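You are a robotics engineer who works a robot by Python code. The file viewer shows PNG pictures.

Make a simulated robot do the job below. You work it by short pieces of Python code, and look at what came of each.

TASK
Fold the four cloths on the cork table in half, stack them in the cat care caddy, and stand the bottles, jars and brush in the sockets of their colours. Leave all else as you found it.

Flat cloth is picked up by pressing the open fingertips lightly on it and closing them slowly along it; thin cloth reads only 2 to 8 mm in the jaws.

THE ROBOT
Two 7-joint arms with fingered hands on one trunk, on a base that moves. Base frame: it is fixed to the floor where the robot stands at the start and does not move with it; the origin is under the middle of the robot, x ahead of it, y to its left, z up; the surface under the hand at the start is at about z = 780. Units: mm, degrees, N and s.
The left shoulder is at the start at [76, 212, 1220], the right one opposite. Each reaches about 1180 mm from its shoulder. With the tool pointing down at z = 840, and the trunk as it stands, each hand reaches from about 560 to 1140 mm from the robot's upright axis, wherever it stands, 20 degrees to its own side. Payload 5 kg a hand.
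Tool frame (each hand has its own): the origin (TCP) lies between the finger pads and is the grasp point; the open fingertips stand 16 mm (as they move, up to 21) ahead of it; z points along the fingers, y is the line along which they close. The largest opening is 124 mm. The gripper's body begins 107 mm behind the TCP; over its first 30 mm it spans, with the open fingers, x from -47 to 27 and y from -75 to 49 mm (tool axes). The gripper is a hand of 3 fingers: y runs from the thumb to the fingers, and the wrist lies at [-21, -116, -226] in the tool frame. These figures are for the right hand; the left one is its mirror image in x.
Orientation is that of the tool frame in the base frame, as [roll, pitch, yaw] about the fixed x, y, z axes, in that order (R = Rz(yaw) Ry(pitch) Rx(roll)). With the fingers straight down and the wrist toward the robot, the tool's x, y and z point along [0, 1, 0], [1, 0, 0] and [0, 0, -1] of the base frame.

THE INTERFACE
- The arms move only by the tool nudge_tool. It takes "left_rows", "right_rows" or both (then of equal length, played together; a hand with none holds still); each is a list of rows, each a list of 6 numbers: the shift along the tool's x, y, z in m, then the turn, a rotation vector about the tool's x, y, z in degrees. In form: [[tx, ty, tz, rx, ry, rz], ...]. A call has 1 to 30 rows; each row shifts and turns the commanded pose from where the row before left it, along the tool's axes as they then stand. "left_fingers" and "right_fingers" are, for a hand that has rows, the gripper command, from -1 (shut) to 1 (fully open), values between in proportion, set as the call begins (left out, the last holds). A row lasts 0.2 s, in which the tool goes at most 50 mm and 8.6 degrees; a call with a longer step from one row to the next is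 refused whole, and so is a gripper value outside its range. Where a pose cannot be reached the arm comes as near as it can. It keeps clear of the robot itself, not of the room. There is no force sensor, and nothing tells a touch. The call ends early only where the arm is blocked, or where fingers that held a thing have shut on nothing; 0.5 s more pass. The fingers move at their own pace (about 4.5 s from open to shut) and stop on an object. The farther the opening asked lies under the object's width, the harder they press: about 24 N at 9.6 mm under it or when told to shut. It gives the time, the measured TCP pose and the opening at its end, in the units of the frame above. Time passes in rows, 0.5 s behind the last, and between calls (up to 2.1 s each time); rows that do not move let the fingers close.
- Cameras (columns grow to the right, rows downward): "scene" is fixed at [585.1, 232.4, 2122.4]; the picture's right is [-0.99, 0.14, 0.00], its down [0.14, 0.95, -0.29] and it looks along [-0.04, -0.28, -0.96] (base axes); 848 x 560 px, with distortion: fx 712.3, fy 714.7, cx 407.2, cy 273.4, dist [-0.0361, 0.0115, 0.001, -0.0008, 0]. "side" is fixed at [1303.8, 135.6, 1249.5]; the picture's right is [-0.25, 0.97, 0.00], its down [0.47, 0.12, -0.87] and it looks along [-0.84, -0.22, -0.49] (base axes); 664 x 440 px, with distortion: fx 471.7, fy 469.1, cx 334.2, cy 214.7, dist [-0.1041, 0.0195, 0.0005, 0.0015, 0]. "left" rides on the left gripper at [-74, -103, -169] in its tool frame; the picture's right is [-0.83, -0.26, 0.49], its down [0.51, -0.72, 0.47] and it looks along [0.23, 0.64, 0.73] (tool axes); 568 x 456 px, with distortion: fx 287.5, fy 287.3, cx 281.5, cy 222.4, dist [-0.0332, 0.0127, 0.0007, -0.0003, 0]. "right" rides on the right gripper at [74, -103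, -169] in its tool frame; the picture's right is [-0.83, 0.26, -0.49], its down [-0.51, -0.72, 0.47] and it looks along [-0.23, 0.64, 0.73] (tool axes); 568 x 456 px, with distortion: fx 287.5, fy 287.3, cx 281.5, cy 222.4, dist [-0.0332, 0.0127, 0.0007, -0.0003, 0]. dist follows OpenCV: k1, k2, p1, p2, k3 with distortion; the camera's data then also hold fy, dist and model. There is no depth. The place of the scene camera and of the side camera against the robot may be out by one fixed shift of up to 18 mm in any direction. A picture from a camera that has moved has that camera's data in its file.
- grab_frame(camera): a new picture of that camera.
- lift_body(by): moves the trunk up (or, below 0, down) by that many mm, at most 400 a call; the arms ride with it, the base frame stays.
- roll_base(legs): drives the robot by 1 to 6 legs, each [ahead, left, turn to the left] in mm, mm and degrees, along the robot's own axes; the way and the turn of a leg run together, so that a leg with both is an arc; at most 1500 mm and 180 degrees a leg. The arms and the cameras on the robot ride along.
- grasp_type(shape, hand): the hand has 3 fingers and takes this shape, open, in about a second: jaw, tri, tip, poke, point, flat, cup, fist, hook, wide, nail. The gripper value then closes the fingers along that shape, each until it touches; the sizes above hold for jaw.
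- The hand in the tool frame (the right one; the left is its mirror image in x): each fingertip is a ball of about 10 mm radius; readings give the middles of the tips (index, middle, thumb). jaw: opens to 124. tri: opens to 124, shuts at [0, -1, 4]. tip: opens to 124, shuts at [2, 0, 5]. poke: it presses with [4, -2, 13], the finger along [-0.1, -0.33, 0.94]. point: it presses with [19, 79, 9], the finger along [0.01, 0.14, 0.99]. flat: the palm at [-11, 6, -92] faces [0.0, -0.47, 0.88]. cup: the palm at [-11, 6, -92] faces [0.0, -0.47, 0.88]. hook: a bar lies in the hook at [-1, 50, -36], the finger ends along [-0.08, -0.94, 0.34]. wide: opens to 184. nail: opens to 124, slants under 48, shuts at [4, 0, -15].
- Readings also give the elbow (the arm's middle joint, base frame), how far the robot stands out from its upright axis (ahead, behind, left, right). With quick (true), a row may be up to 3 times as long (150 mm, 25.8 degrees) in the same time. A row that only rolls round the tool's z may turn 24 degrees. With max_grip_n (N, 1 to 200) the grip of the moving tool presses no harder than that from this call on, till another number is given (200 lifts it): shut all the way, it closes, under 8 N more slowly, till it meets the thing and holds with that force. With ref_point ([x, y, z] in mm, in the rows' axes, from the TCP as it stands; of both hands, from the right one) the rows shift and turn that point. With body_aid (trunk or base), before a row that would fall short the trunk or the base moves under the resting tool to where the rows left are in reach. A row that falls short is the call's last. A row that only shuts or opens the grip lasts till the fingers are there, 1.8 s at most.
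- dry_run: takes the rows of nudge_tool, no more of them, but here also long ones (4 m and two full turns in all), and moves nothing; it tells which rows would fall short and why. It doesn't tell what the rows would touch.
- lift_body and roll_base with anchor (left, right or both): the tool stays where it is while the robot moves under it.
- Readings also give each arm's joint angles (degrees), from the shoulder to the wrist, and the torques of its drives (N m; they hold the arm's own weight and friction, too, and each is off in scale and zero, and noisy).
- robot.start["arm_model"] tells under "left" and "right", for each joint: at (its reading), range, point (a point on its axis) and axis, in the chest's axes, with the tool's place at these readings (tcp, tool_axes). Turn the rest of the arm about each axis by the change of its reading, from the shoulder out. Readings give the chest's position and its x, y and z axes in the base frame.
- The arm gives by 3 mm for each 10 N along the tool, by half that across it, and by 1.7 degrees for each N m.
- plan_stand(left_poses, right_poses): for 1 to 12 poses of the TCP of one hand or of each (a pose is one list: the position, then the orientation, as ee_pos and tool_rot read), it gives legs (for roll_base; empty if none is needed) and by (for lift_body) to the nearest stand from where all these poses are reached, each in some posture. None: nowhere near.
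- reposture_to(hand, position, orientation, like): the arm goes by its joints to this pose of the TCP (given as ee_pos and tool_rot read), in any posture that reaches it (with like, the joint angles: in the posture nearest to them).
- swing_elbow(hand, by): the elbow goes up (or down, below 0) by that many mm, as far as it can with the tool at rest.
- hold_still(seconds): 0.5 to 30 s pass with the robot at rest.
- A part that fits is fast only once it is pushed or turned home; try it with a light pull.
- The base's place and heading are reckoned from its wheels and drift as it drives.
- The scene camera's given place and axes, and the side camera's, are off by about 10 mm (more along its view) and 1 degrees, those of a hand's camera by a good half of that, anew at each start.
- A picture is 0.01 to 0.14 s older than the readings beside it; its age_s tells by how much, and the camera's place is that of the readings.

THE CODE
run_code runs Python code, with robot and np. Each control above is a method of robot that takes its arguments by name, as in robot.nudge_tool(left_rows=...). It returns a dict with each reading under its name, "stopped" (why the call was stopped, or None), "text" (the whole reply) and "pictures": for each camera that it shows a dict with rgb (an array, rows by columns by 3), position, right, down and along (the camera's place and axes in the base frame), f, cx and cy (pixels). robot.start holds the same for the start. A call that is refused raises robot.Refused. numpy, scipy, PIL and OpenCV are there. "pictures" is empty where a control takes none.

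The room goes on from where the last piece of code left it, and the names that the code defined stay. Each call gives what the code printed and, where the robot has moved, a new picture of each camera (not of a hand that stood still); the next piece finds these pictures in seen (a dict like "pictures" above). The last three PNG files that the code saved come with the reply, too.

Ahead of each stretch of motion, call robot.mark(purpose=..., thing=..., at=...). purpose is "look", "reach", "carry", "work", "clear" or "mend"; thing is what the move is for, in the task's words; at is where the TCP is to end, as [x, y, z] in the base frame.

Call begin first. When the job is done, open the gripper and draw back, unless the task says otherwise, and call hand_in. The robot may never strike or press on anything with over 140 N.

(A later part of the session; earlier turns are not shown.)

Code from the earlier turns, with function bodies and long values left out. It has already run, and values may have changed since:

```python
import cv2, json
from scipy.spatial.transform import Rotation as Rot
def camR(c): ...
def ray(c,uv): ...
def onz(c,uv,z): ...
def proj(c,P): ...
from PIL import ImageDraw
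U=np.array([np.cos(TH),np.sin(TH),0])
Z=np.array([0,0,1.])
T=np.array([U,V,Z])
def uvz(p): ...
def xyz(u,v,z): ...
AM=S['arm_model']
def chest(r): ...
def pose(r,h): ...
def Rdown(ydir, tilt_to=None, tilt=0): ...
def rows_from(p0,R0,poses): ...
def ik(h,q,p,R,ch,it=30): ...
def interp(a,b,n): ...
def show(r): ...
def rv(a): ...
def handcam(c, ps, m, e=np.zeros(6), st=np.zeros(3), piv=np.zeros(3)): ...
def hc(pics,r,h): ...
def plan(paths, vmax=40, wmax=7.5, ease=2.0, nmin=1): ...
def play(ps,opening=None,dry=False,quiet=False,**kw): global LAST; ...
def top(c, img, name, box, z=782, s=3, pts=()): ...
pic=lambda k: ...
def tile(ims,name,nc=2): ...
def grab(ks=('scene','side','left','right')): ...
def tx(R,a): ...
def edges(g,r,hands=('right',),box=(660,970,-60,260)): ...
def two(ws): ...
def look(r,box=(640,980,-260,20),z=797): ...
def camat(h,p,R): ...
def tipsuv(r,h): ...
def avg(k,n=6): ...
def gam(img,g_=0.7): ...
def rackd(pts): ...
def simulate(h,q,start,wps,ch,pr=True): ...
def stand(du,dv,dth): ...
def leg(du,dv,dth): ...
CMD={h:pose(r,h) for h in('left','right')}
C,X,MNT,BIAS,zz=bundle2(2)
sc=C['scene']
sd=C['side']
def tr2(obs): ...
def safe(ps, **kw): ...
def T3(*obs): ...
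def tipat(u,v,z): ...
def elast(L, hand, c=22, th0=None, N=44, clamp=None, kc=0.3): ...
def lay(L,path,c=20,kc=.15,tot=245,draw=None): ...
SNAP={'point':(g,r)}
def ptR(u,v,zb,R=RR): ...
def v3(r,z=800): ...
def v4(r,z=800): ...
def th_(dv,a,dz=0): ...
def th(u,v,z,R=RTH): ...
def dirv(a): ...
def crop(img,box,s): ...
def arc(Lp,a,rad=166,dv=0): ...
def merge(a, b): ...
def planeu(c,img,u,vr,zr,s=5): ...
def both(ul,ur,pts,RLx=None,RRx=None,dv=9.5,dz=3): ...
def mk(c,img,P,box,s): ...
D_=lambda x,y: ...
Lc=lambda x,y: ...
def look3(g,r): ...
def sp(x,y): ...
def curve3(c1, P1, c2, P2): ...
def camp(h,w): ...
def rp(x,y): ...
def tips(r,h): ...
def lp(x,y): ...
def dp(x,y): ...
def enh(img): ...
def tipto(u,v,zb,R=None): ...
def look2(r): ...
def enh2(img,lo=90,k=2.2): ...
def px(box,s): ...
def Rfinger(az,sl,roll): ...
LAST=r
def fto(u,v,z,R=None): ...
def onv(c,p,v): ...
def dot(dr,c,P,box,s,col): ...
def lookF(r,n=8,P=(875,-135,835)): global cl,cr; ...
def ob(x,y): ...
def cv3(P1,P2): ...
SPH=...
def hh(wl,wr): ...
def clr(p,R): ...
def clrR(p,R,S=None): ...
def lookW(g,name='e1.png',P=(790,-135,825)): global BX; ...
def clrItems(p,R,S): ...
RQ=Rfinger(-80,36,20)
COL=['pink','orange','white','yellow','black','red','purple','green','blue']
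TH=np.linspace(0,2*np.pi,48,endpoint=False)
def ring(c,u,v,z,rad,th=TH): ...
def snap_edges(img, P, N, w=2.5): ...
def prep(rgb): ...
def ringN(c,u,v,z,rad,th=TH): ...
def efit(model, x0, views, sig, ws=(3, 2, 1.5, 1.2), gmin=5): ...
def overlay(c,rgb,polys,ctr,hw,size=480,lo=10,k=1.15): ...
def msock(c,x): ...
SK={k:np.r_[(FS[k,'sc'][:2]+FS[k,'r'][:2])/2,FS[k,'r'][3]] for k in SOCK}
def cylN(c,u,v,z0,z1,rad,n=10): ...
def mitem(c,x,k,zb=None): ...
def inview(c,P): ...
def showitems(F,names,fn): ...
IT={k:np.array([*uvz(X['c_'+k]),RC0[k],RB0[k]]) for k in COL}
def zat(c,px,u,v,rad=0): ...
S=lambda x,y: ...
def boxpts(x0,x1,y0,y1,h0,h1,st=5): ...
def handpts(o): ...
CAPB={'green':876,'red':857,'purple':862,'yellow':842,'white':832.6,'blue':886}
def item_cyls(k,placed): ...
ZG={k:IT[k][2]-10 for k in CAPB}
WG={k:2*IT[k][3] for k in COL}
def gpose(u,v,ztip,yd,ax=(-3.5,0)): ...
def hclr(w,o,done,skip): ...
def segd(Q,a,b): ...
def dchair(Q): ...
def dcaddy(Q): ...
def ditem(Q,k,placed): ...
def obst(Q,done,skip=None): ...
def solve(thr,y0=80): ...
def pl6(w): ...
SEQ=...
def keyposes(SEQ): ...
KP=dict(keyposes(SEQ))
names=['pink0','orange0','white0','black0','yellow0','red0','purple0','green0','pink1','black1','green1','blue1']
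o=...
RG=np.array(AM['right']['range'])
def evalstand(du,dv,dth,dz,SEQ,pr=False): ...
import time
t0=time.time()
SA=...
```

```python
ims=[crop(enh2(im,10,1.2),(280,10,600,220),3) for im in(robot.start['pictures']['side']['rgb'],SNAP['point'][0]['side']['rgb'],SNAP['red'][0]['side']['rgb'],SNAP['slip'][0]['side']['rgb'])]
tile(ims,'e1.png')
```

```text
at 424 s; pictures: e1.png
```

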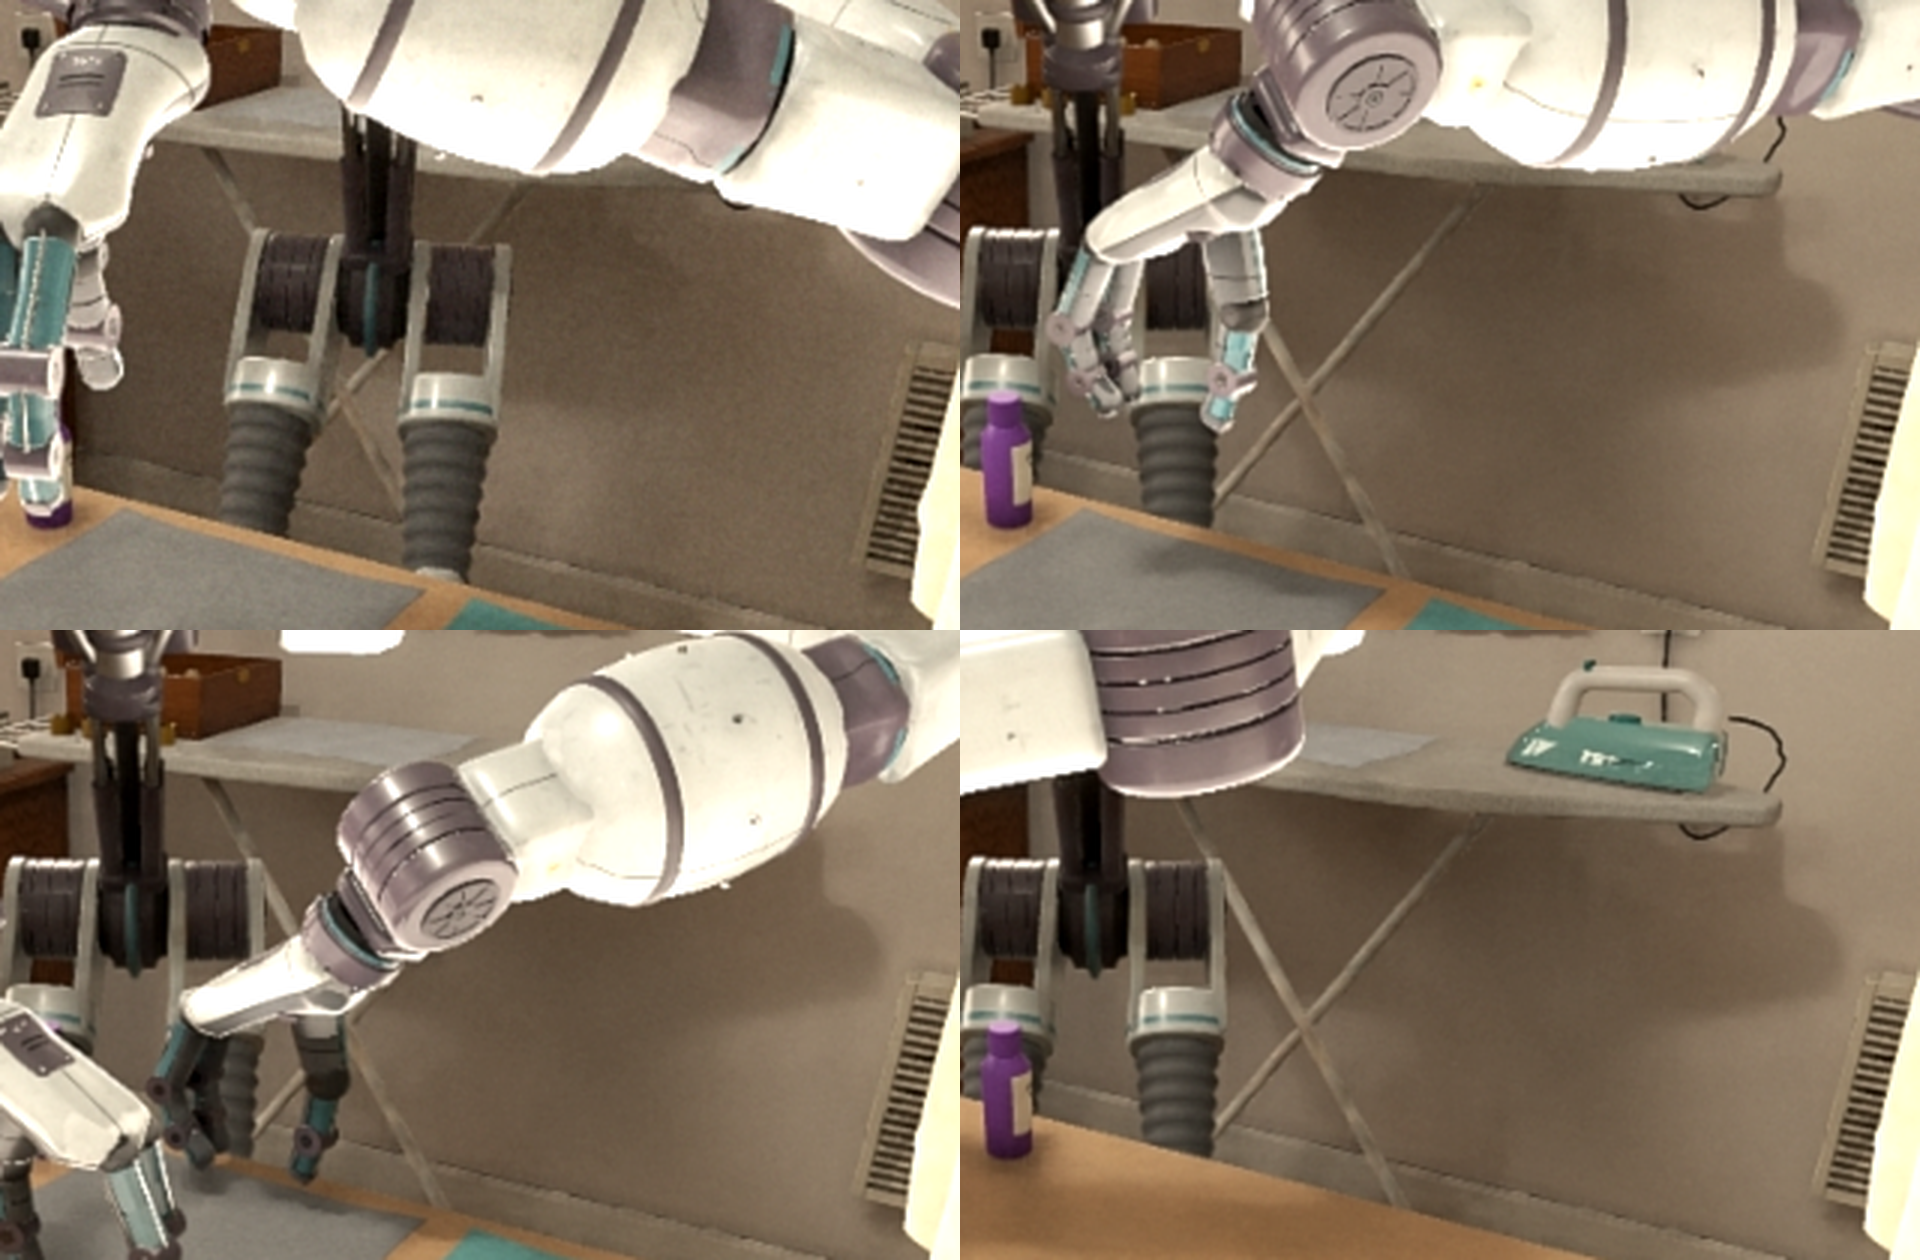

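```python
ZG={k:IT[k][2]-9 for k in CAPB}; ZG.update(pink=822,orange=824,black=819)
SEQ=[('red',35,35),('pink',45,10),('white',5,5),('orange',0,0),('black',105,115),('yellow',60,75),('purple',65,55),('green',60,30),('blue',50,50)]
for i,(k,y0,y1) in enumerate(SEQ):
    done=[s[0] for s in SEQ[:i]]
    print(k,[(y0+d,round(c[0]),c[1]) for d in(-8,0,8) for c in[hclr(gpose(*IT[k][:2],ZG[k],y0+d),WG[k]+14,done,k)]],[(y1+d,round(c[0]),c[1]) for d in(-8,0,8) for c in[hclr(gpose(*SK[k][:2],ZG[k]+12,y1+d),WG[k]+10,done,k)]])
DU,DV=-235,-60
print(evalstand(DU,DV,0,0,SEQ))
wl=[fto(720,-172,880,RQ),(xyz(640,-40,1010),Rot.from_rotvec(Rot.from_matrix(Rdown(25)@RQ.T).as_rotvec()*.3).as_matrix()@RQ),(xyz(540,300,1020),Rdown(25))]
w1=gpose(IT['red'][0]-DU,IT['red'][1]-DV,945,35)
wr=[(xyz(838,-172,905),CMD['right'][1]),(xyz(810,-160,945),Rdown(72,U,12)),w1]
ps=plan({'left':wl,'right':wr},vmax=42)
print(len(ps['left']),min(hh(a,b) for a,b in zip(ps['left'],ps['right'])),min(clrItems(*w,SPH) for w in ps['left']))
simulate('left',np.array(LAST['left_joint angles']),CMD['left'],[(str(i),w) for i,w in enumerate(wl)],chest(LAST))
simulate('right',np.array(LAST['right_joint angles']),CMD['right'],[(str(i),w) for i,w in enumerate(wr)],chest(LAST))
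play(ps,dry=True)
```

```text
red [(27, 32, 'green'), (35, 23, 'green'), (43, 14, 'green')] [(27, 29, 'caddy'), (35, 28, 'caddy'), (43, 27, 'caddy')]
pink [(37, 11, 'black'), (45, 17, 'black'), (53, 22, 'black')] [(2, 11, 'chair'), (10, 15, 'chair'), (18, 18, 'chair')]
white [(-3, 21, 'blue'), (5, 25, 'blue'), (13, 22, 'blue')] [(-3, 8, 'pink'), (5, 9, 'pink'), (13, 8, 'pink')]
orange [(-8, 26, 'caddy'), (0, 28, 'caddy'), (8, 20, 'black')] [(-8, 12, 'caddy'), (0, 14, 'caddy'), (8, 10, 'caddy')]
black [(97, 9, 'caddy'), (105, 12, 'caddy'), (113, 5, 'caddy')] [(107, 3, 'red'), (115, 10, 'red'), (123, 12, 'white')]
yellow [(52, 25, 'green'), (60, 18, 'green'), (68, 9, 'green')] [(67, 11, 'white'), (75, 10, 'white'), (83, 9, 'white')]
purple [(57, 82, 'green'), (65, 77, 'green'), (73, 73, 'green')] [(47, 13, 'black'), (55, 18, 'black'), (63, 20, 'red')]
green [(52, 119, 'blue'), (60, 123, 'blue'), (68, 126, 'blue')] [(22, 13, 'red'), (30, 13, 'red'), (38, 15, 'red')]
blue [(42, 80, 'pink'), (50, 83, 'pink'), (58, 87, 'pink')] [(42, 15, 'purple'), (50, 19, 'purple'), (58, 21, 'green')]
(np.float64(0.1), [68, 59, 80, 5, 56, 15, 81], 47, 139)
17 52.53654507225559 54.44243058979434
left 0 [105.  17. -87. 114.  74. -67. 152.] err 0.0 elbow [ 410.  326. 1112.] rack 255
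left 1 [118.  33. -87. 121.  82. -76. 128.] err 0.0 elbow [ 323.  417. 1217.] rack 147
left 2 [125.  68. -94. 131.  60. -72.  65.] err 0.0 elbow [  44.  495. 1245.] rack 144
right 0 [ 81.  82. -69. 118.  96. -20. -50.] err 0.0 elbow [ 562. -728. 1171.] rack 859
right 1 [ 90.  76. -66. 124.  68. -50.   4.] err 0.0 elbow [ 598. -694. 1164.] rack 789
right 2 [ 91.  59. -66. 134.  47. -83.  64.] err 0.0 elbow [ 669. -582. 1107.] rack 659
dry 17 every row is in reach
at 424 s; pictures: scene, side
```

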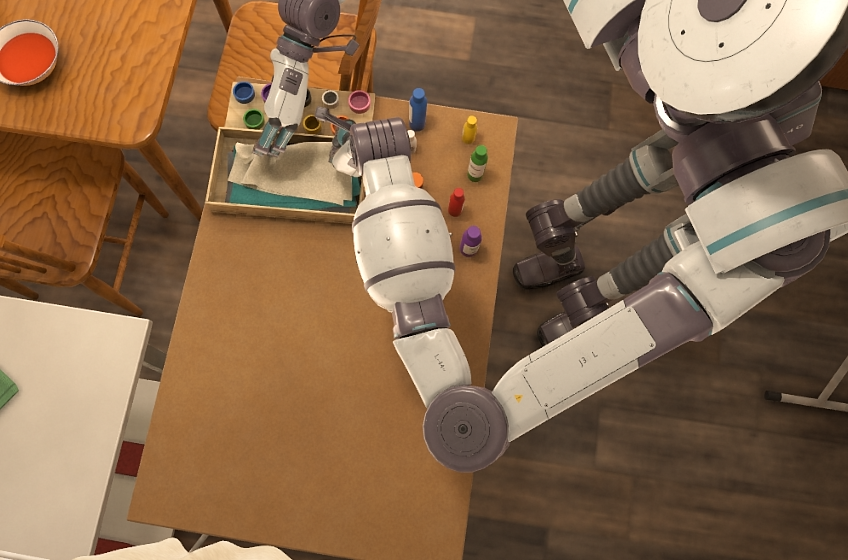

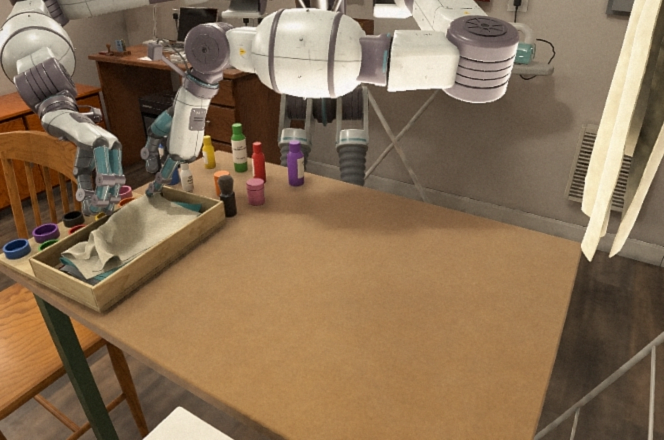

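```python
robot.mark(purpose='clear',thing='cream cloth',at=w1[0].tolist())
r=play(ps,opening={'right':36})
g=lookF(r,P=(880,-140,820)) if False else {k:avg(k,10) for k in('scene','side','left','right')}
SNAP['stack']=(g,r); cr=hc(g,r,'right'); cl=hc(g,r,'left')
a=crop(enh2(g['side']['rgb'],20,1.3),(20,170,240,320),8); a.save('e1.png')
top(sc,enh2(g['scene']['rgb'],20,1.3),'e2.png',(640,970,-240,-30),z=812,s=4)
```

```text
t 427.8 stopped None base [30.6, -225.9, 11.5] chest [86.4, -213.6, 1234.4]
  left [ 539.4  300.8 1021.4] dev [-0.6  0.8  1.4] [ 0.  -0.3  0.2] open 0.0 q [122, 68, -91, 131, 60, -73, 64] elb [  42.  495. 1238.]
  right [711.1 -64.2 952.4] dev [ 0.9 -1.4  2.9] [ 0.2  0.2 -0.3] open 35.0 q [92, 59, -68, 134, 47, -82, 64] elb [ 670. -586. 1118.]
at 428 s; pictures: scene, right, left, side, e1.png, e2.png
```

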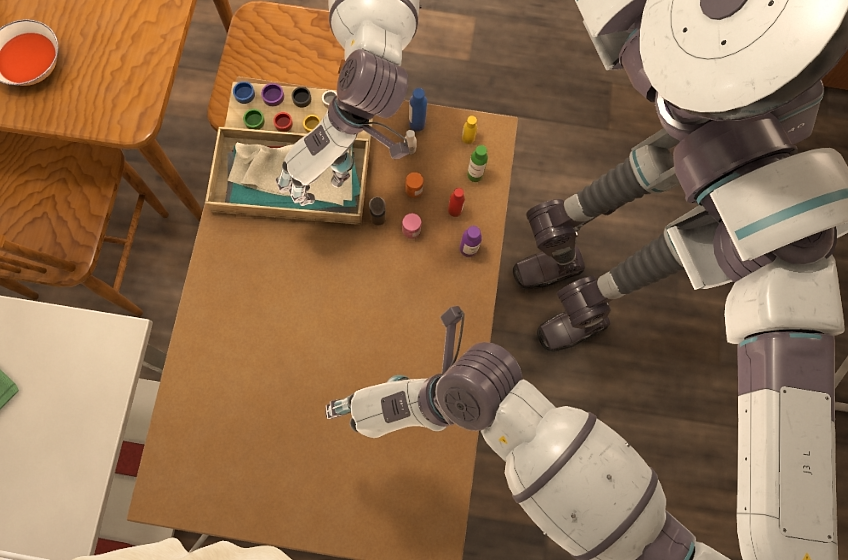

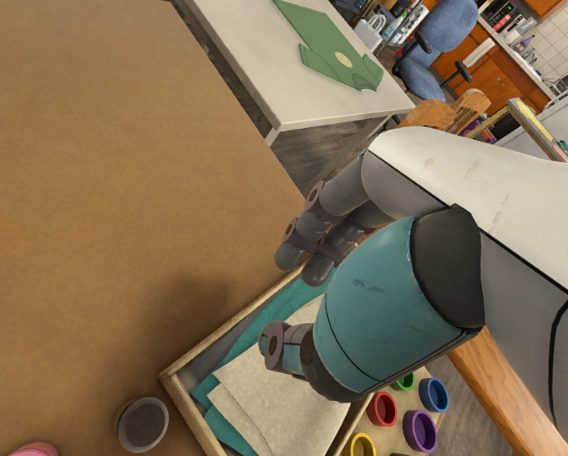

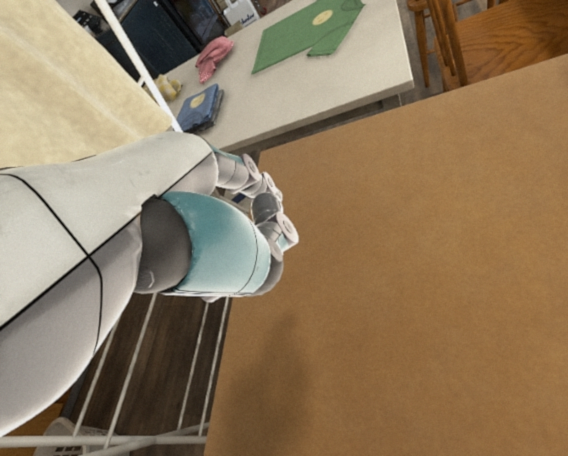

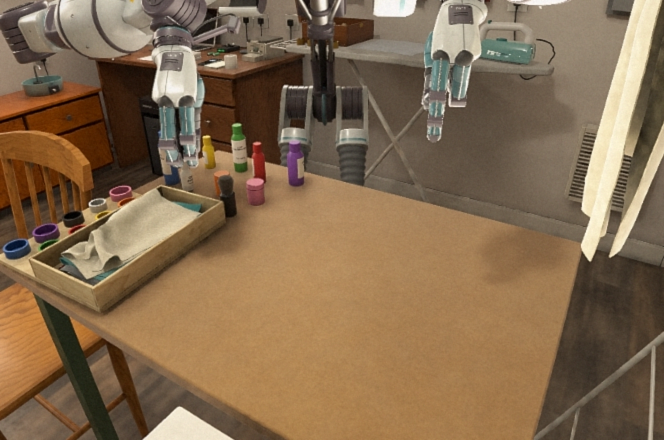

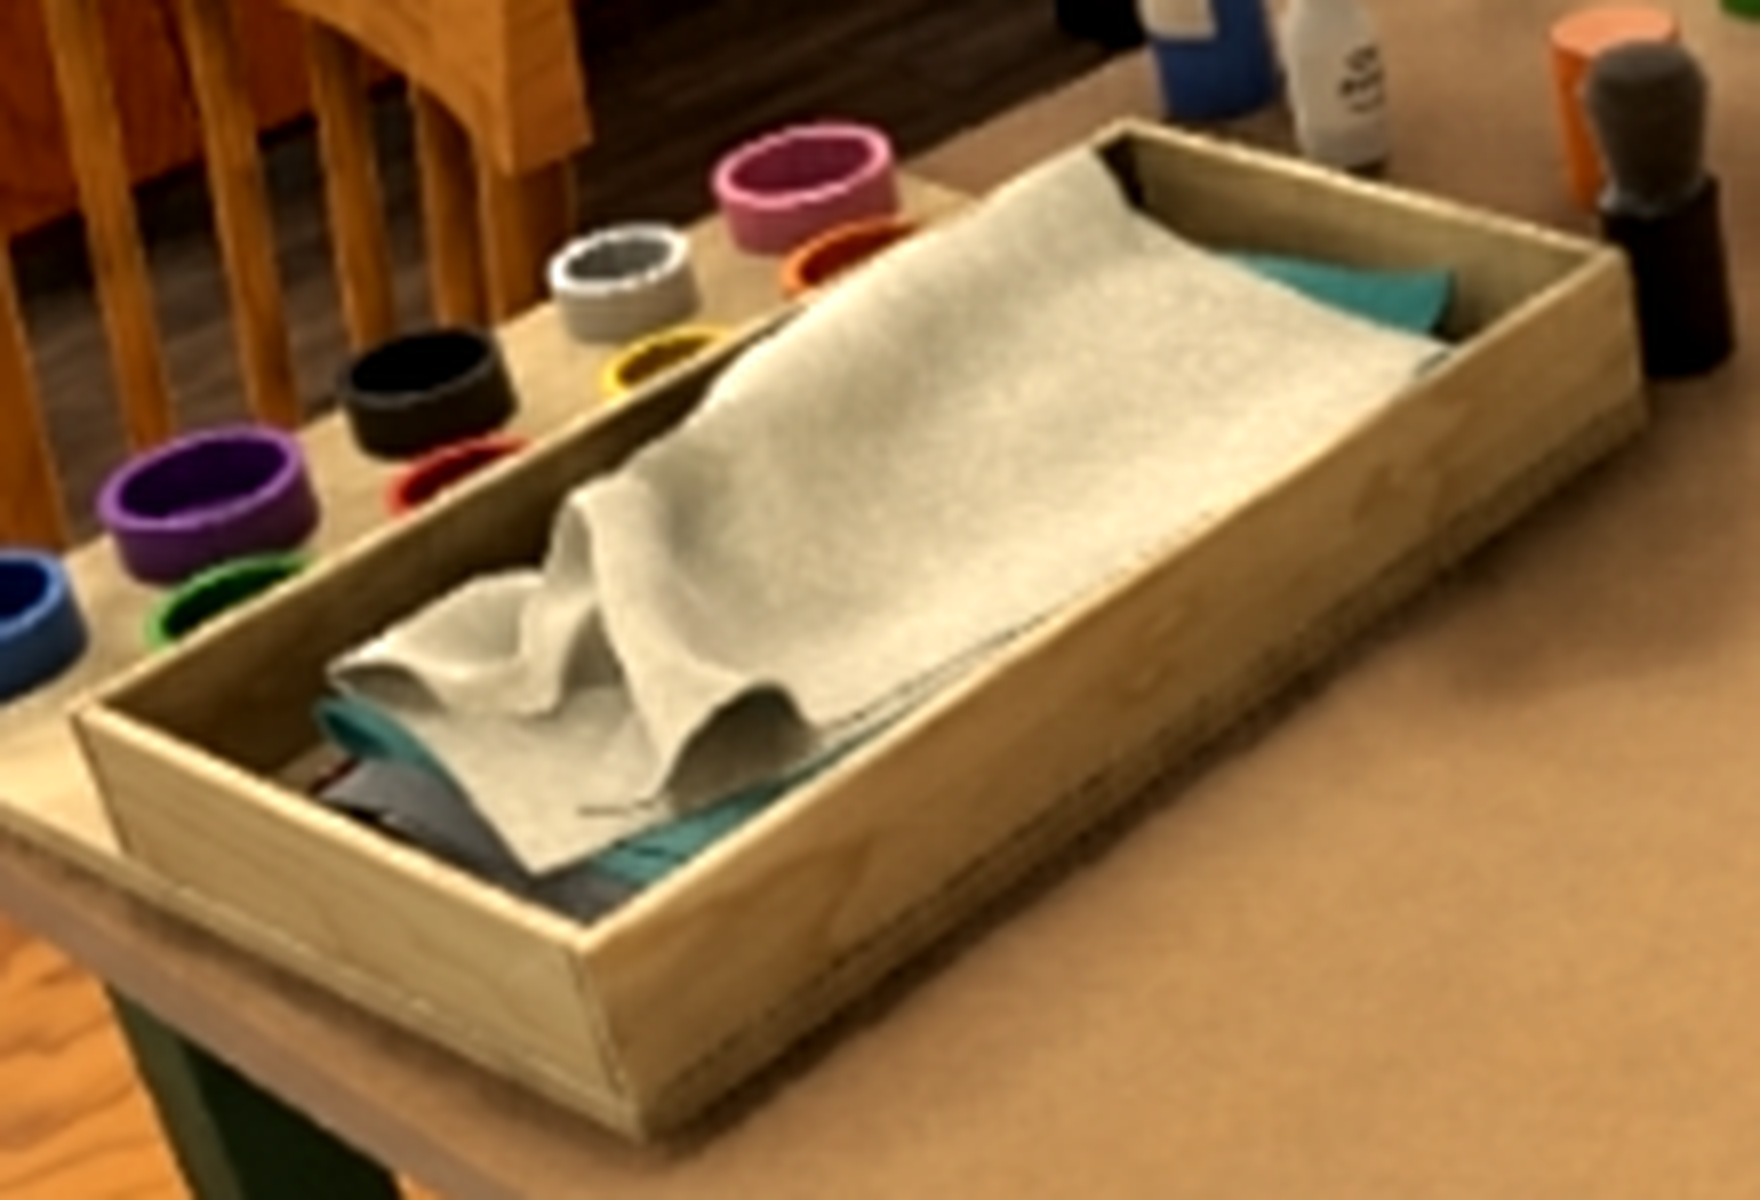

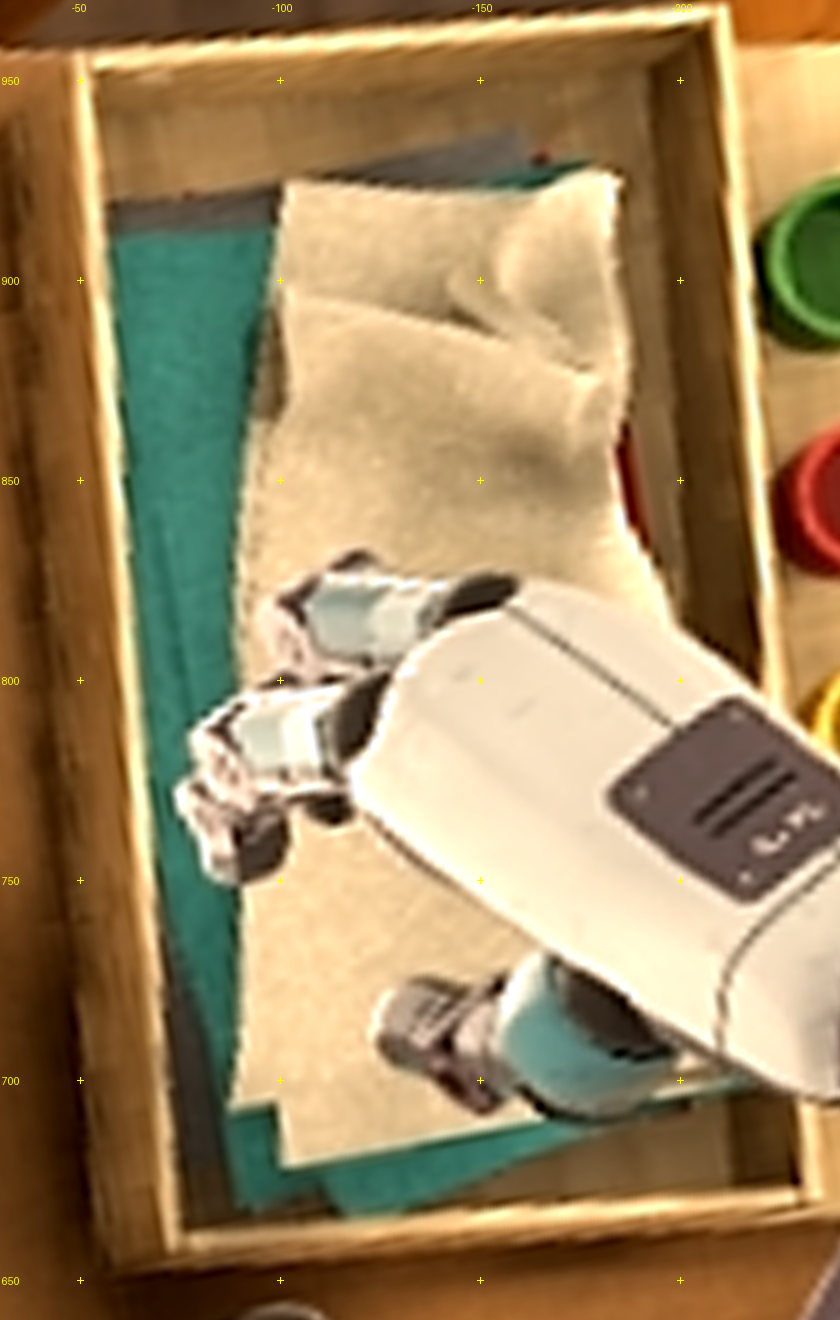

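```python
print(leg(DU,DV,0))
robot.mark(purpose='reach',thing='red bottle',at=(w1[0]+xyz(DU,DV,0)).tolist())
r=robot.roll_base(legs=[leg(DU,DV,0)]); LAST=r; CMD={h:pose(r,h) for h in('left','right')}; STAND=3
show(r); print(r['stands out'])
```

```text
[-235.15154709113835, 59.40328190129007, 0.0]
t 430.3 stopped None base [-215.3, -210.3, 11.4] chest [-158.3, -200.1, 1234.3]
  left [ 301.3  242.7 1021. ] dev [0. 0. 0.] [0. 0. 0.] open 0.0 q [122, 68, -91, 131, 60, -73, 65] elb [-196.  436. 1238.]
  right [ 472.6 -122.3  951.6] dev [0. 0. 0.] [0. 0. 0.] open 35.0 q [92, 60, -68, 134, 47, -82, 64] elb [ 431. -644. 1118.]
[720.0, 260.0, 720.0, 690.0]
at 430 s; pictures: scene, right, left, side
```

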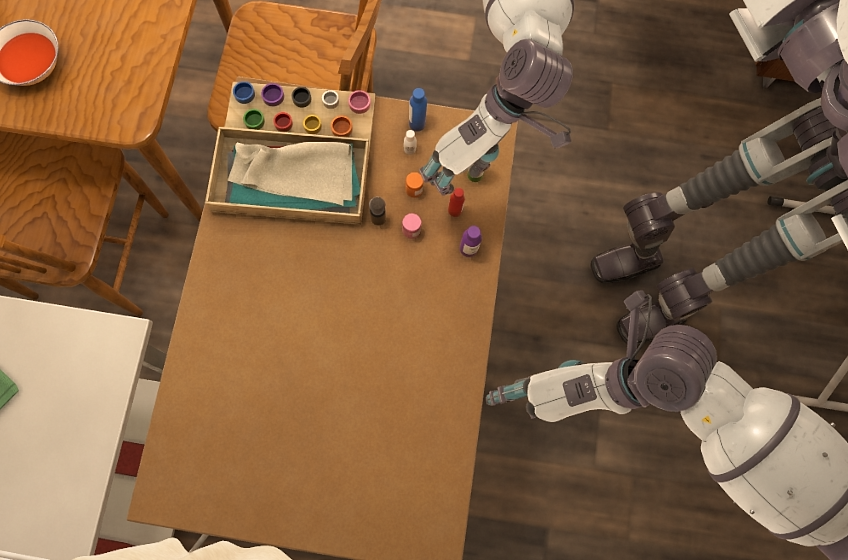

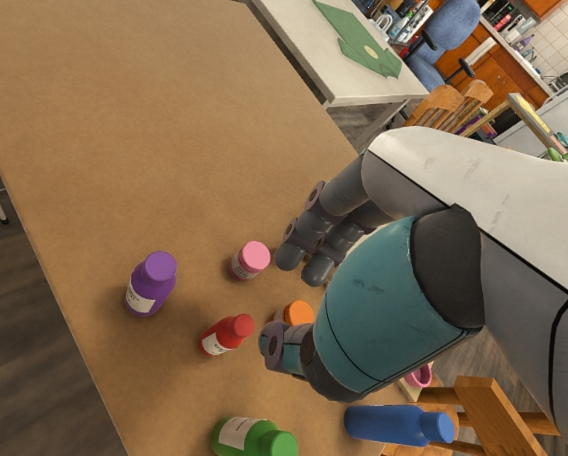

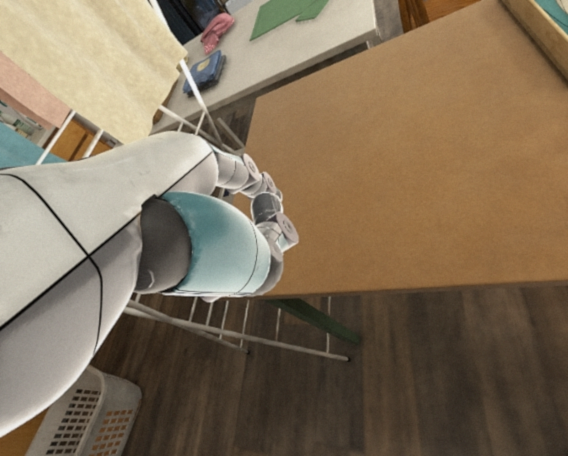

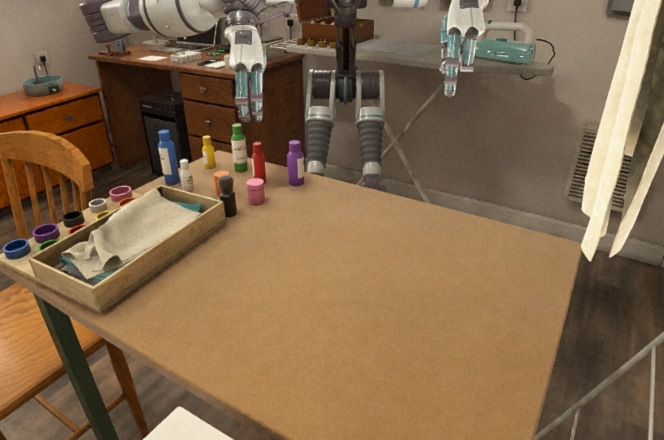

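```python
HPOLY=np.array([(568,155),(410,122),(368,136),(356,158),(312,178),(300,215),(322,285),(312,320),(298,345),(300,378),(330,404),(372,399),(485,335),(568,456)],np.int32)
def handmask(c,r,held=None):
    m=np.zeros((456,568),np.uint8); cv2.fillPoly(m,[HPOLY],1); p,R=pose(r,'right'); c0=handcam(c,(p,R),MNT['right'])
    for t,b,rad in zip(r['right_fingertips'],([10,45,-85],[-18,45,-85],[5,-55,-70]),(15,15,15)):
        t=np.array(t,float); b=np.array(b,float); k=t+np.array([0,np.sign(t[1])*14,-22])
        for q,rr in [(t,12.5)]+[(t+(k-t)*s,12.5+3*s) for s in(.5,1)]+[(k+(b-k)*s,rad) for s in(.25,.5,.75,1)]:
            P=p+R@q; x,y=proj(c0,P)[0]; cv2.circle(m,(int(x),int(y)),int(rr*287/((P-c0['position'])@c0['along'])*1.05+1),1,-1)
    return m
def visible(c,P,mask): 
    x=np.clip(P[:,0].round().astype(int),0,567); y=np.clip(P[:,1].round().astype(int),0,455)
    return (mask[y,x]==0)&(P[:,0]>3)&(P[:,0]<564)&(P[:,1]>3)&(P[:,1]<452)
DONE=[]; E=np.zeros(6); E[:3]=BIAS['right']
def worldmodel(c,items,socks):
    o=[mitem(c,IT[k],k) for k in items]+[msock(c,[SK[k][0],SK[k][1],808.8,SK[k][2],3.5]) for k in socks]
    return np.vstack([a for a,_ in o]),np.vstack([b for _,b in o])
def near(c,P):
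    q=(P-c['position'])@camR(c).T; return q[2]>40 and abs(q[0]/q[2])<1.15 and abs(q[1]/q[2])<.95
def fitpose(g,r,items=None,socks=None,e0=None,sig=(5,5,3,.35,.35,.35),ws=(5,3,2,1.3),extra=None,coarse=0):
    e0=E.copy() if e0 is None else e0; ps=pose(r,'right'); cam=lambda e:handcam(g['right'],ps,MNT['right'],e); c=cam(e0); im=prep(gam(g['right']['rgb'])); mask=handmask(g['right'],r)
    if extra is not None: mask=mask|extra
    if items is None: items=[k for k in COL if k not in DONE and near(c,xyz(*IT[k][:2],820))]
    if socks is None: socks=[k for k in COL if k not in DONE and near(c,xyz(*SK[k][:2],809))]
    P,N=worldmodel(c,items,socks); ok=visible(c,P,mask)
    if coarse:
        best=[]
        for dx in np.arange(-coarse,coarse+.1,1.5):
            for dy in np.arange(-coarse,coarse+.1,1.5):
                P,N=worldmodel(cam(e0+[dx,dy,0,0,0,0]),items,socks); best.append((np.minimum(snap_edges(im,P[ok],N[ok],.75)[1],25).sum(),dx,dy))
        b=max(best); e0=e0+[b[1],b[2],0,0,0,0]
    def model(_,e): P,N=worldmodel(cam(e),items,socks); return P[ok],N[ok]
    e,s=efit(model,e0,[(None,im,1)],sig,ws=ws); P,N=model(None,e); d,st=snap_edges(im,P,N,1.5); gd=st>10
    print('true-told',uvz(e[:3]).round(1),'rot',(T@e[3:]).round(2).tolist(),'sd',s[:3].round(2).tolist(),'edges',int(gd.sum()),'/',len(P),'mad %.2f'%np.median(abs(d[gd])),items,socks)
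    return e,cam(e),P
def ovl(g,P,name='e1.png',box=(0,150,568,456),s=3.2,more=()):
    im=crop(enh2(gam(g['right']['rgb']),10,1.1),box,s); d=ImageDraw.Draw(im)
    for Q,col in [(P,(0,255,255))]+list(more):
        for p in Q: a,b=(p[0]-box[0]+.5)*s-.5,(p[1]-box[1]+.5)*s-.5; d.ellipse([a-1.2,b-1.2,a+1.2,b+1.2],fill=col)
    if name: im.save(name)
    return im
def tipcirc(g,r):
    p,R=pose(r,'right'); c0=handcam(g['right'],(p,R),MNT['right']); o=[]
    for t in r['right_fingertips']:
        P=p+R@np.array(t); d=P-c0['position']; d/=np.linalg.norm(d); a=np.cross(d,Z); a/=np.linalg.norm(a); b=np.cross(d,a); o.append(proj(c0,P+10*(np.outer(np.cos(TH),a)+np.outer(np.sin(TH),b))))
    return np.vstack(o)
g={k:avg(k,10) for k in('scene','side','right')}; SNAP['items']=(g,r)
e,c,P=fitpose(g,r,coarse=9,sig=(8,8,3,.4,.4,.7))
ovl(g,P,more=[(tipcirc(g,r),(255,255,0))]); print(r['right_fingertips'])
```

```text
true-told [ 5.9 -0.7  0. ] rot [0.07, -0.12, -0.47] sd [0.11, 0.11, 0.16] edges 374 / 407 mad 0.36 ['pink', 'orange', 'white', 'black', 'red', 'purple', 'green', 'blue'] ['pink', 'orange', 'white', 'yellow', 'black', 'red', 'purple', 'green', 'blue']
[[9.1, 27.1, 4.9], [-16.3, 27.2, 4.8], [0.5, -28.1, 4.0]]
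at 430 s; pictures: e1.png
```

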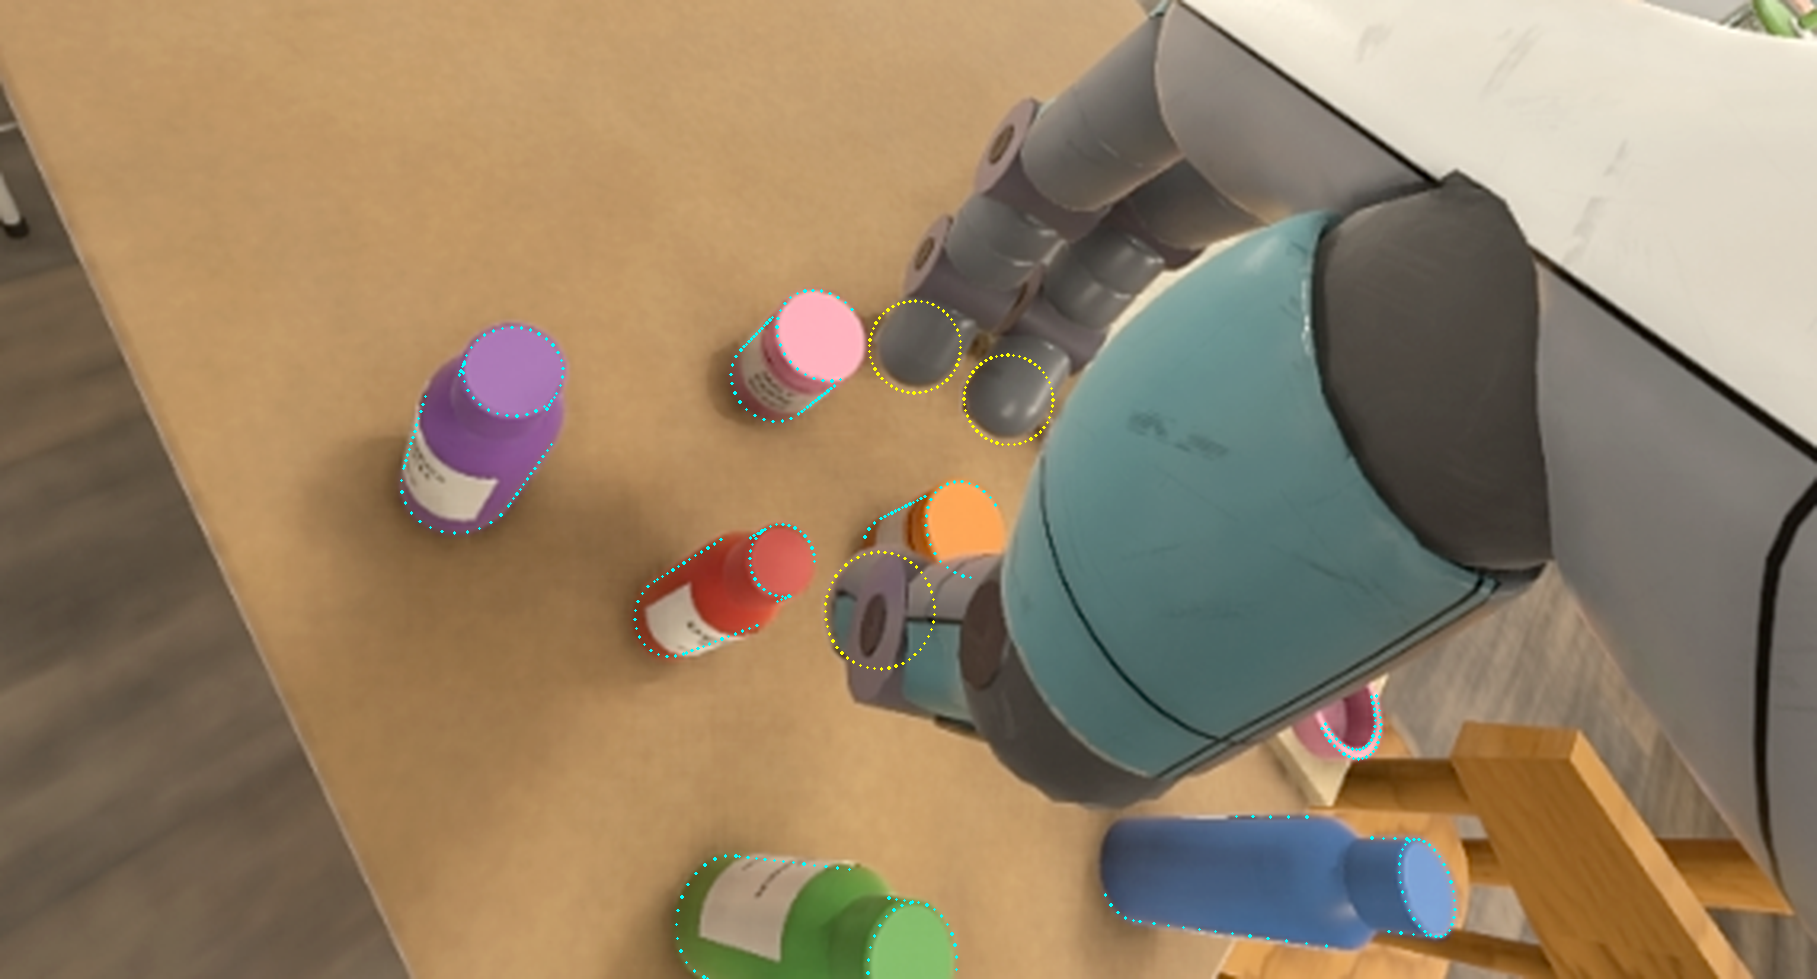

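```python
E=e.copy()
def truepose(r,e): p,R=pose(r,'right'); return p+e[:3],rv(e[3:])@R
def ballc(c,P,rad=9.5):
    d=P-c['position']; d/=np.linalg.norm(d); a=np.cross(d,Z); a/=np.linalg.norm(a); b=np.cross(d,a); return proj(c,P+rad*(np.outer(np.cos(TH[::2]),a)+np.outer(np.sin(TH[::2]),b)))
p,R=truepose(r,E); tp=[p+R@np.array(t) for t in r['right_fingertips']]
tile([overlay(c,g[n]['rgb'],[ballc(c,t) for t in tp],proj(c,p)[0],hw,900) for c,n,hw in((sd,'side',28),(sc,'scene',32))],'e2.png')
```

```text
at 430 s; pictures: e2.png
```

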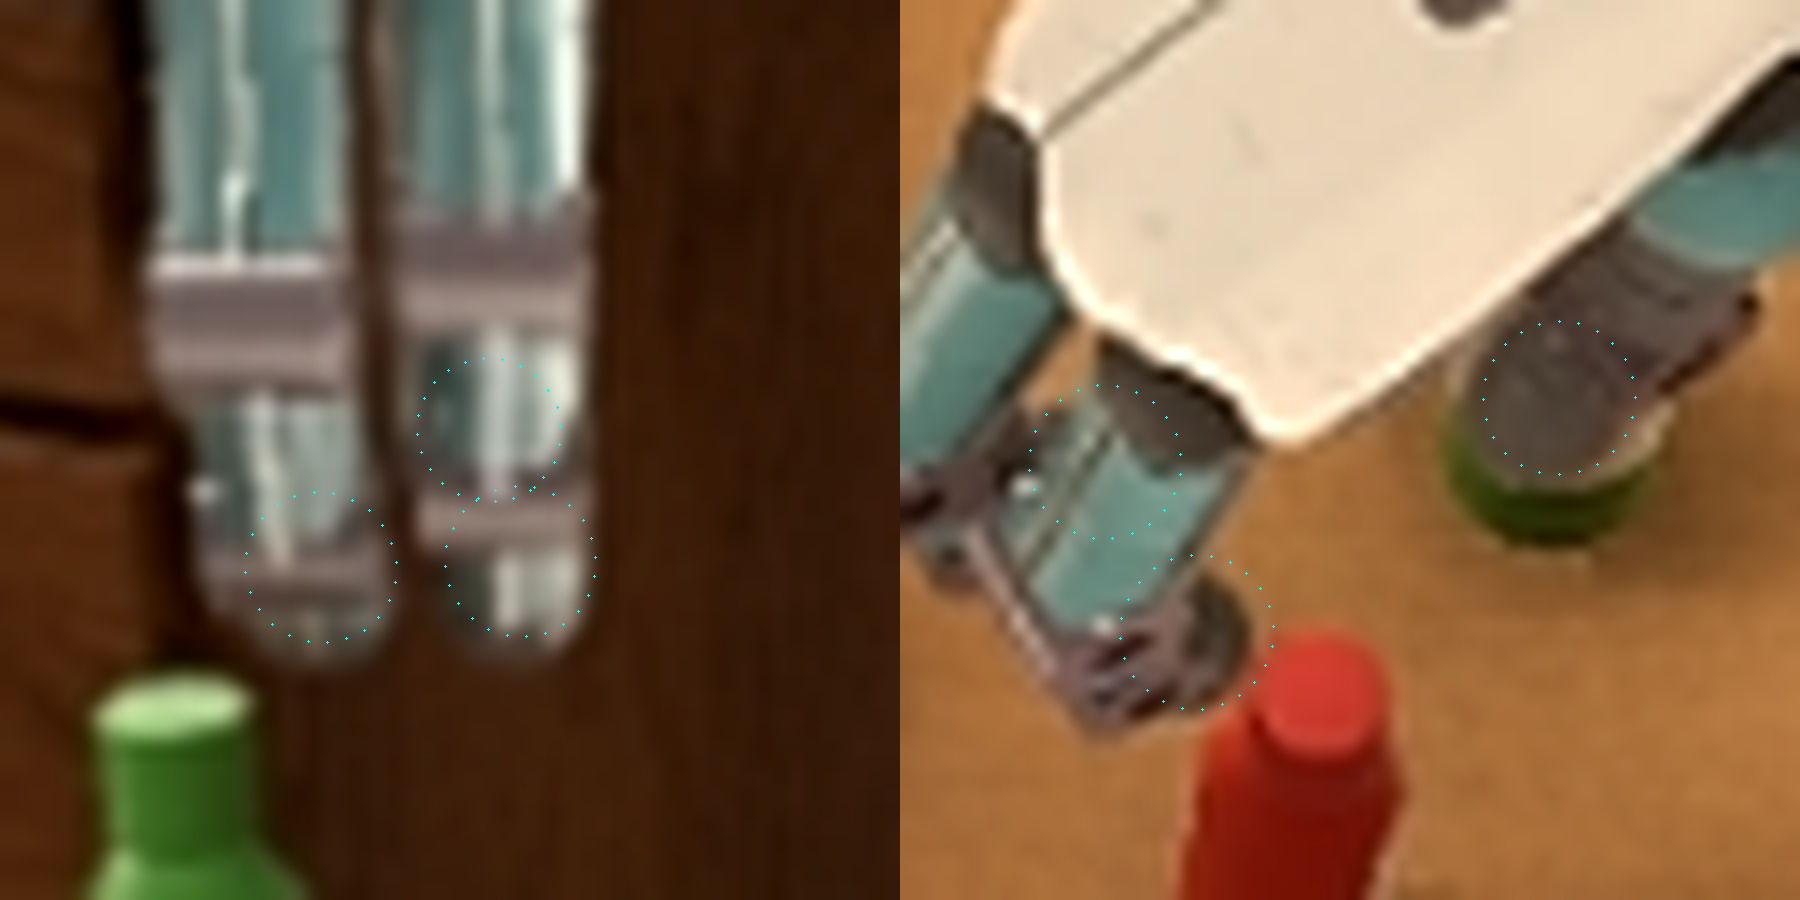

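```python
MNT0=MNT['right'].copy()
MNT['right']=MNT0-np.r_[3.3*np.array([-.37,.435,.82]),0,0,0]
e,c,P=fitpose(g,r,sig=(8,8,5,.4,.4,.7)); E=e.copy()
p,R=truepose(r,E); tp=[p+R@np.array(t) for t in r['right_fingertips']]
tile([overlay(cc_,g[n]['rgb'],[ballc(cc_,t) for t in tp],proj(cc_,p)[0],hw,640) for cc_,n,hw in((sd,'side',24),(sc,'scene',28),(c,'right',65))],'e3.png',3)
```

```text
true-told [ 7.7 -0.8 -2.8] rot [0.06, -0.13, -0.48] sd [0.11, 0.09, 0.15] edges 380 / 405 mad 0.33 ['pink', 'orange', 'white', 'black', 'red', 'purple', 'green', 'blue'] ['pink', 'orange', 'white', 'yellow', 'black', 'red', 'purple', 'green', 'blue']
at 430 s; pictures: e3.png
```

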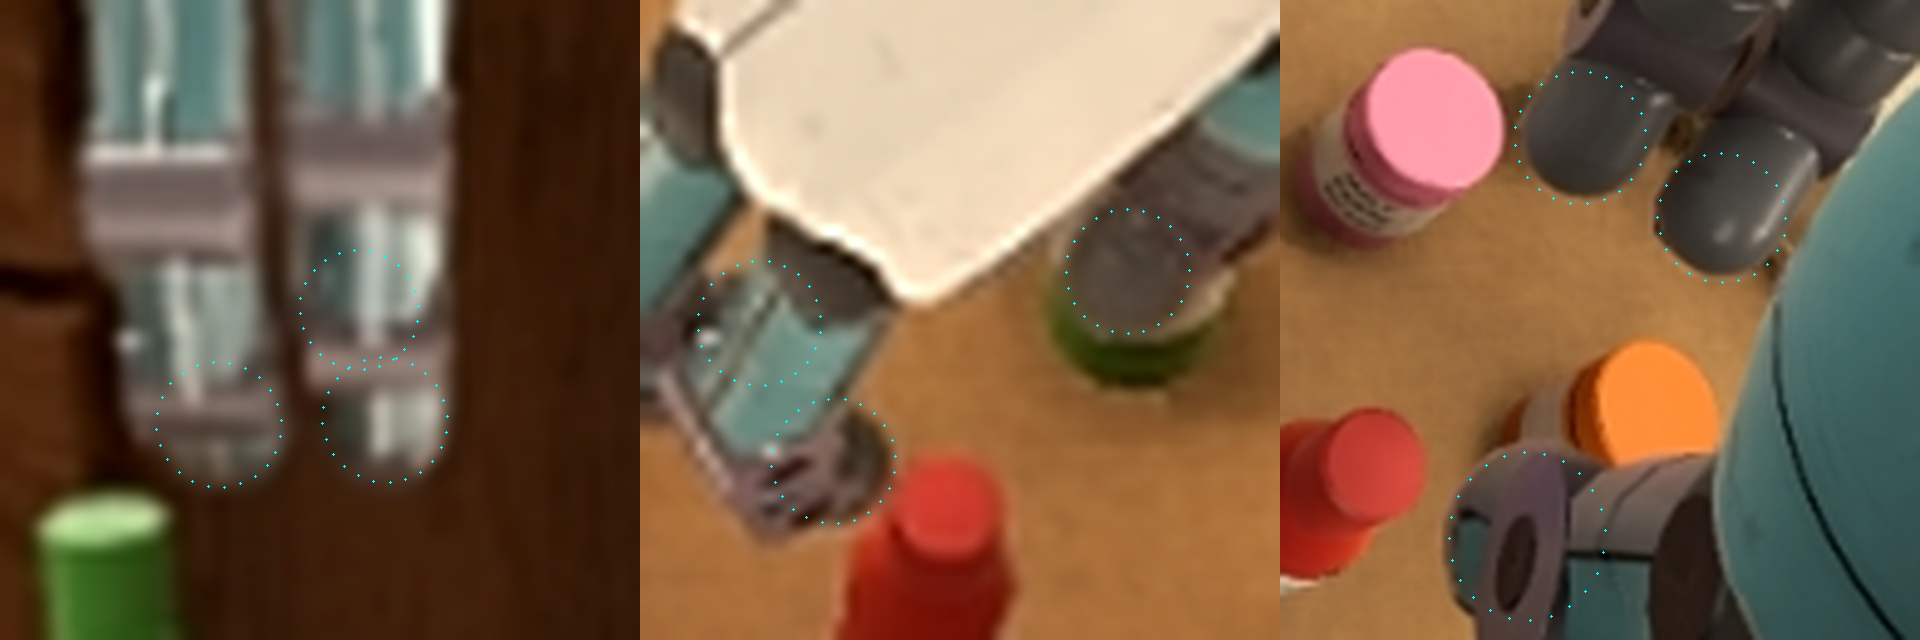

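```python
def axis_for(k):
    rr=(IT[k][3] if k!='black' else 14)+9.3; a=np.sqrt(rr**2-12.7**2); b=np.sqrt(rr**2-4.1**2); return (-3.6,(a+b)/2-.5-a)
def tocmd(w,e=None,r=None):
    e=E if e is None else e; r=LAST if r is None else r; p,R=pose(r,'right'); dp=p-CMD['right'][0]; dR=R@CMD['right'][1].T
    return (w[0]-e[:3]-dp,dR.T@rv(e[3:]).T@w[1])
def pickpose(k,yd,dz=0): return gpose(*IT[k][:2],ZG[k]+dz,yd,axis_for(k))
def snap(n=8): return {k:avg(k,n) for k in('scene','side','right')}
def checkpick(k,r,name='e1.png'):
    global E,g
    g=snap(); e,c,P=fitpose(g,r,ws=(4,2.5,1.5,1.2)); E=e.copy(); p,R=truepose(r,E)
    # the item itself, seen from this camera
    im=prep(gam(g['right']['rgb'])); mask=handmask(g['right'],r); ok=visible(c,mitem(c,IT[k],k)[0],mask)
    f=lambda _,x:[a[ok] for a in mitem(c,np.r_[x,IT[k][2:]],k)]
    x,s=efit(f,IT[k][:2],[(None,im,1)],[2,2],ws=(2.5,1.5,1.2))
    q=R.T@(xyz(*x,ZG[k])-p); print(k,'seen at',x.round(1),'model',IT[k][:2].round(1),'sd',s.round(2),'axis in tool',q.round(1),'want',np.round(axis_for(k),1),4.5,'tilt',(T@R[:,2])[:2].round(3).tolist())
    tp=[p+R@np.array(t) for t in r['right_fingertips']]; Q=xyz(*IT[k][:2],(ZG[k]+780)/2+10)
    tile([overlay(cc_,im_,[ballc(cc_,t) for t in tp]+[mitem(cc_,IT[k],k)[0]],proj(cc_,Q)[0],hw,640) for cc_,im_,hw in((sd,g['side']['rgb'],38),(sc,g['scene']['rgb'],40),(c,gam(g['right']['rgb']),100))],name,3)
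    return x
w=tocmd(pickpose('red',35)); ps=plan({'right':[(w[0]+[0,0,35],w[1]),w]},vmax=25)
robot.mark(purpose='reach',thing='red bottle',at=w[0].tolist())
r=play(ps,opening=27,max_grip_n=10)
x=checkpick('red',r)
```

```text
t 431.8 stopped None base [-215.3, -210.3, 11.4] chest [-158.8, -200.2, 1234.1]
  left [ 300.9  242.5 1021.4] dev [-0.4 -0.2  0.4] [0. 0. 0.] open 0.0 q [122, 68, -91, 131, 60, -73, 65] elb [-196.  436. 1238.]
  right [ 465.9 -122.7  873.5] dev [-0.   0.2 -0.3] [0.1 0.3 0.2] open 28.1 q [86, 59, -72, 133, 38, -77, 66] elb [ 419. -649. 1087.]
true-told [ 7.3 -1.8 -1.7] rot [0.17, -0.04, -0.29] sd [0.06, 0.05, 0.09] edges 358 / 376 mad 0.34 ['pink', 'orange', 'white', 'black', 'red', 'purple', 'green', 'blue'] ['pink', 'orange', 'white', 'yellow', 'black', 'red', 'purple', 'green', 'blue']
red seen at [ 476.3 -125.6] model [ 477.3 -125.6] sd [0.1 0.1] axis in tool [-2.6  1.9  5.3] want [-3.6  1.8] 4.5 tilt [-0.005, 0.005]
at 432 s; pictures: scene, right, side, e1.png
```

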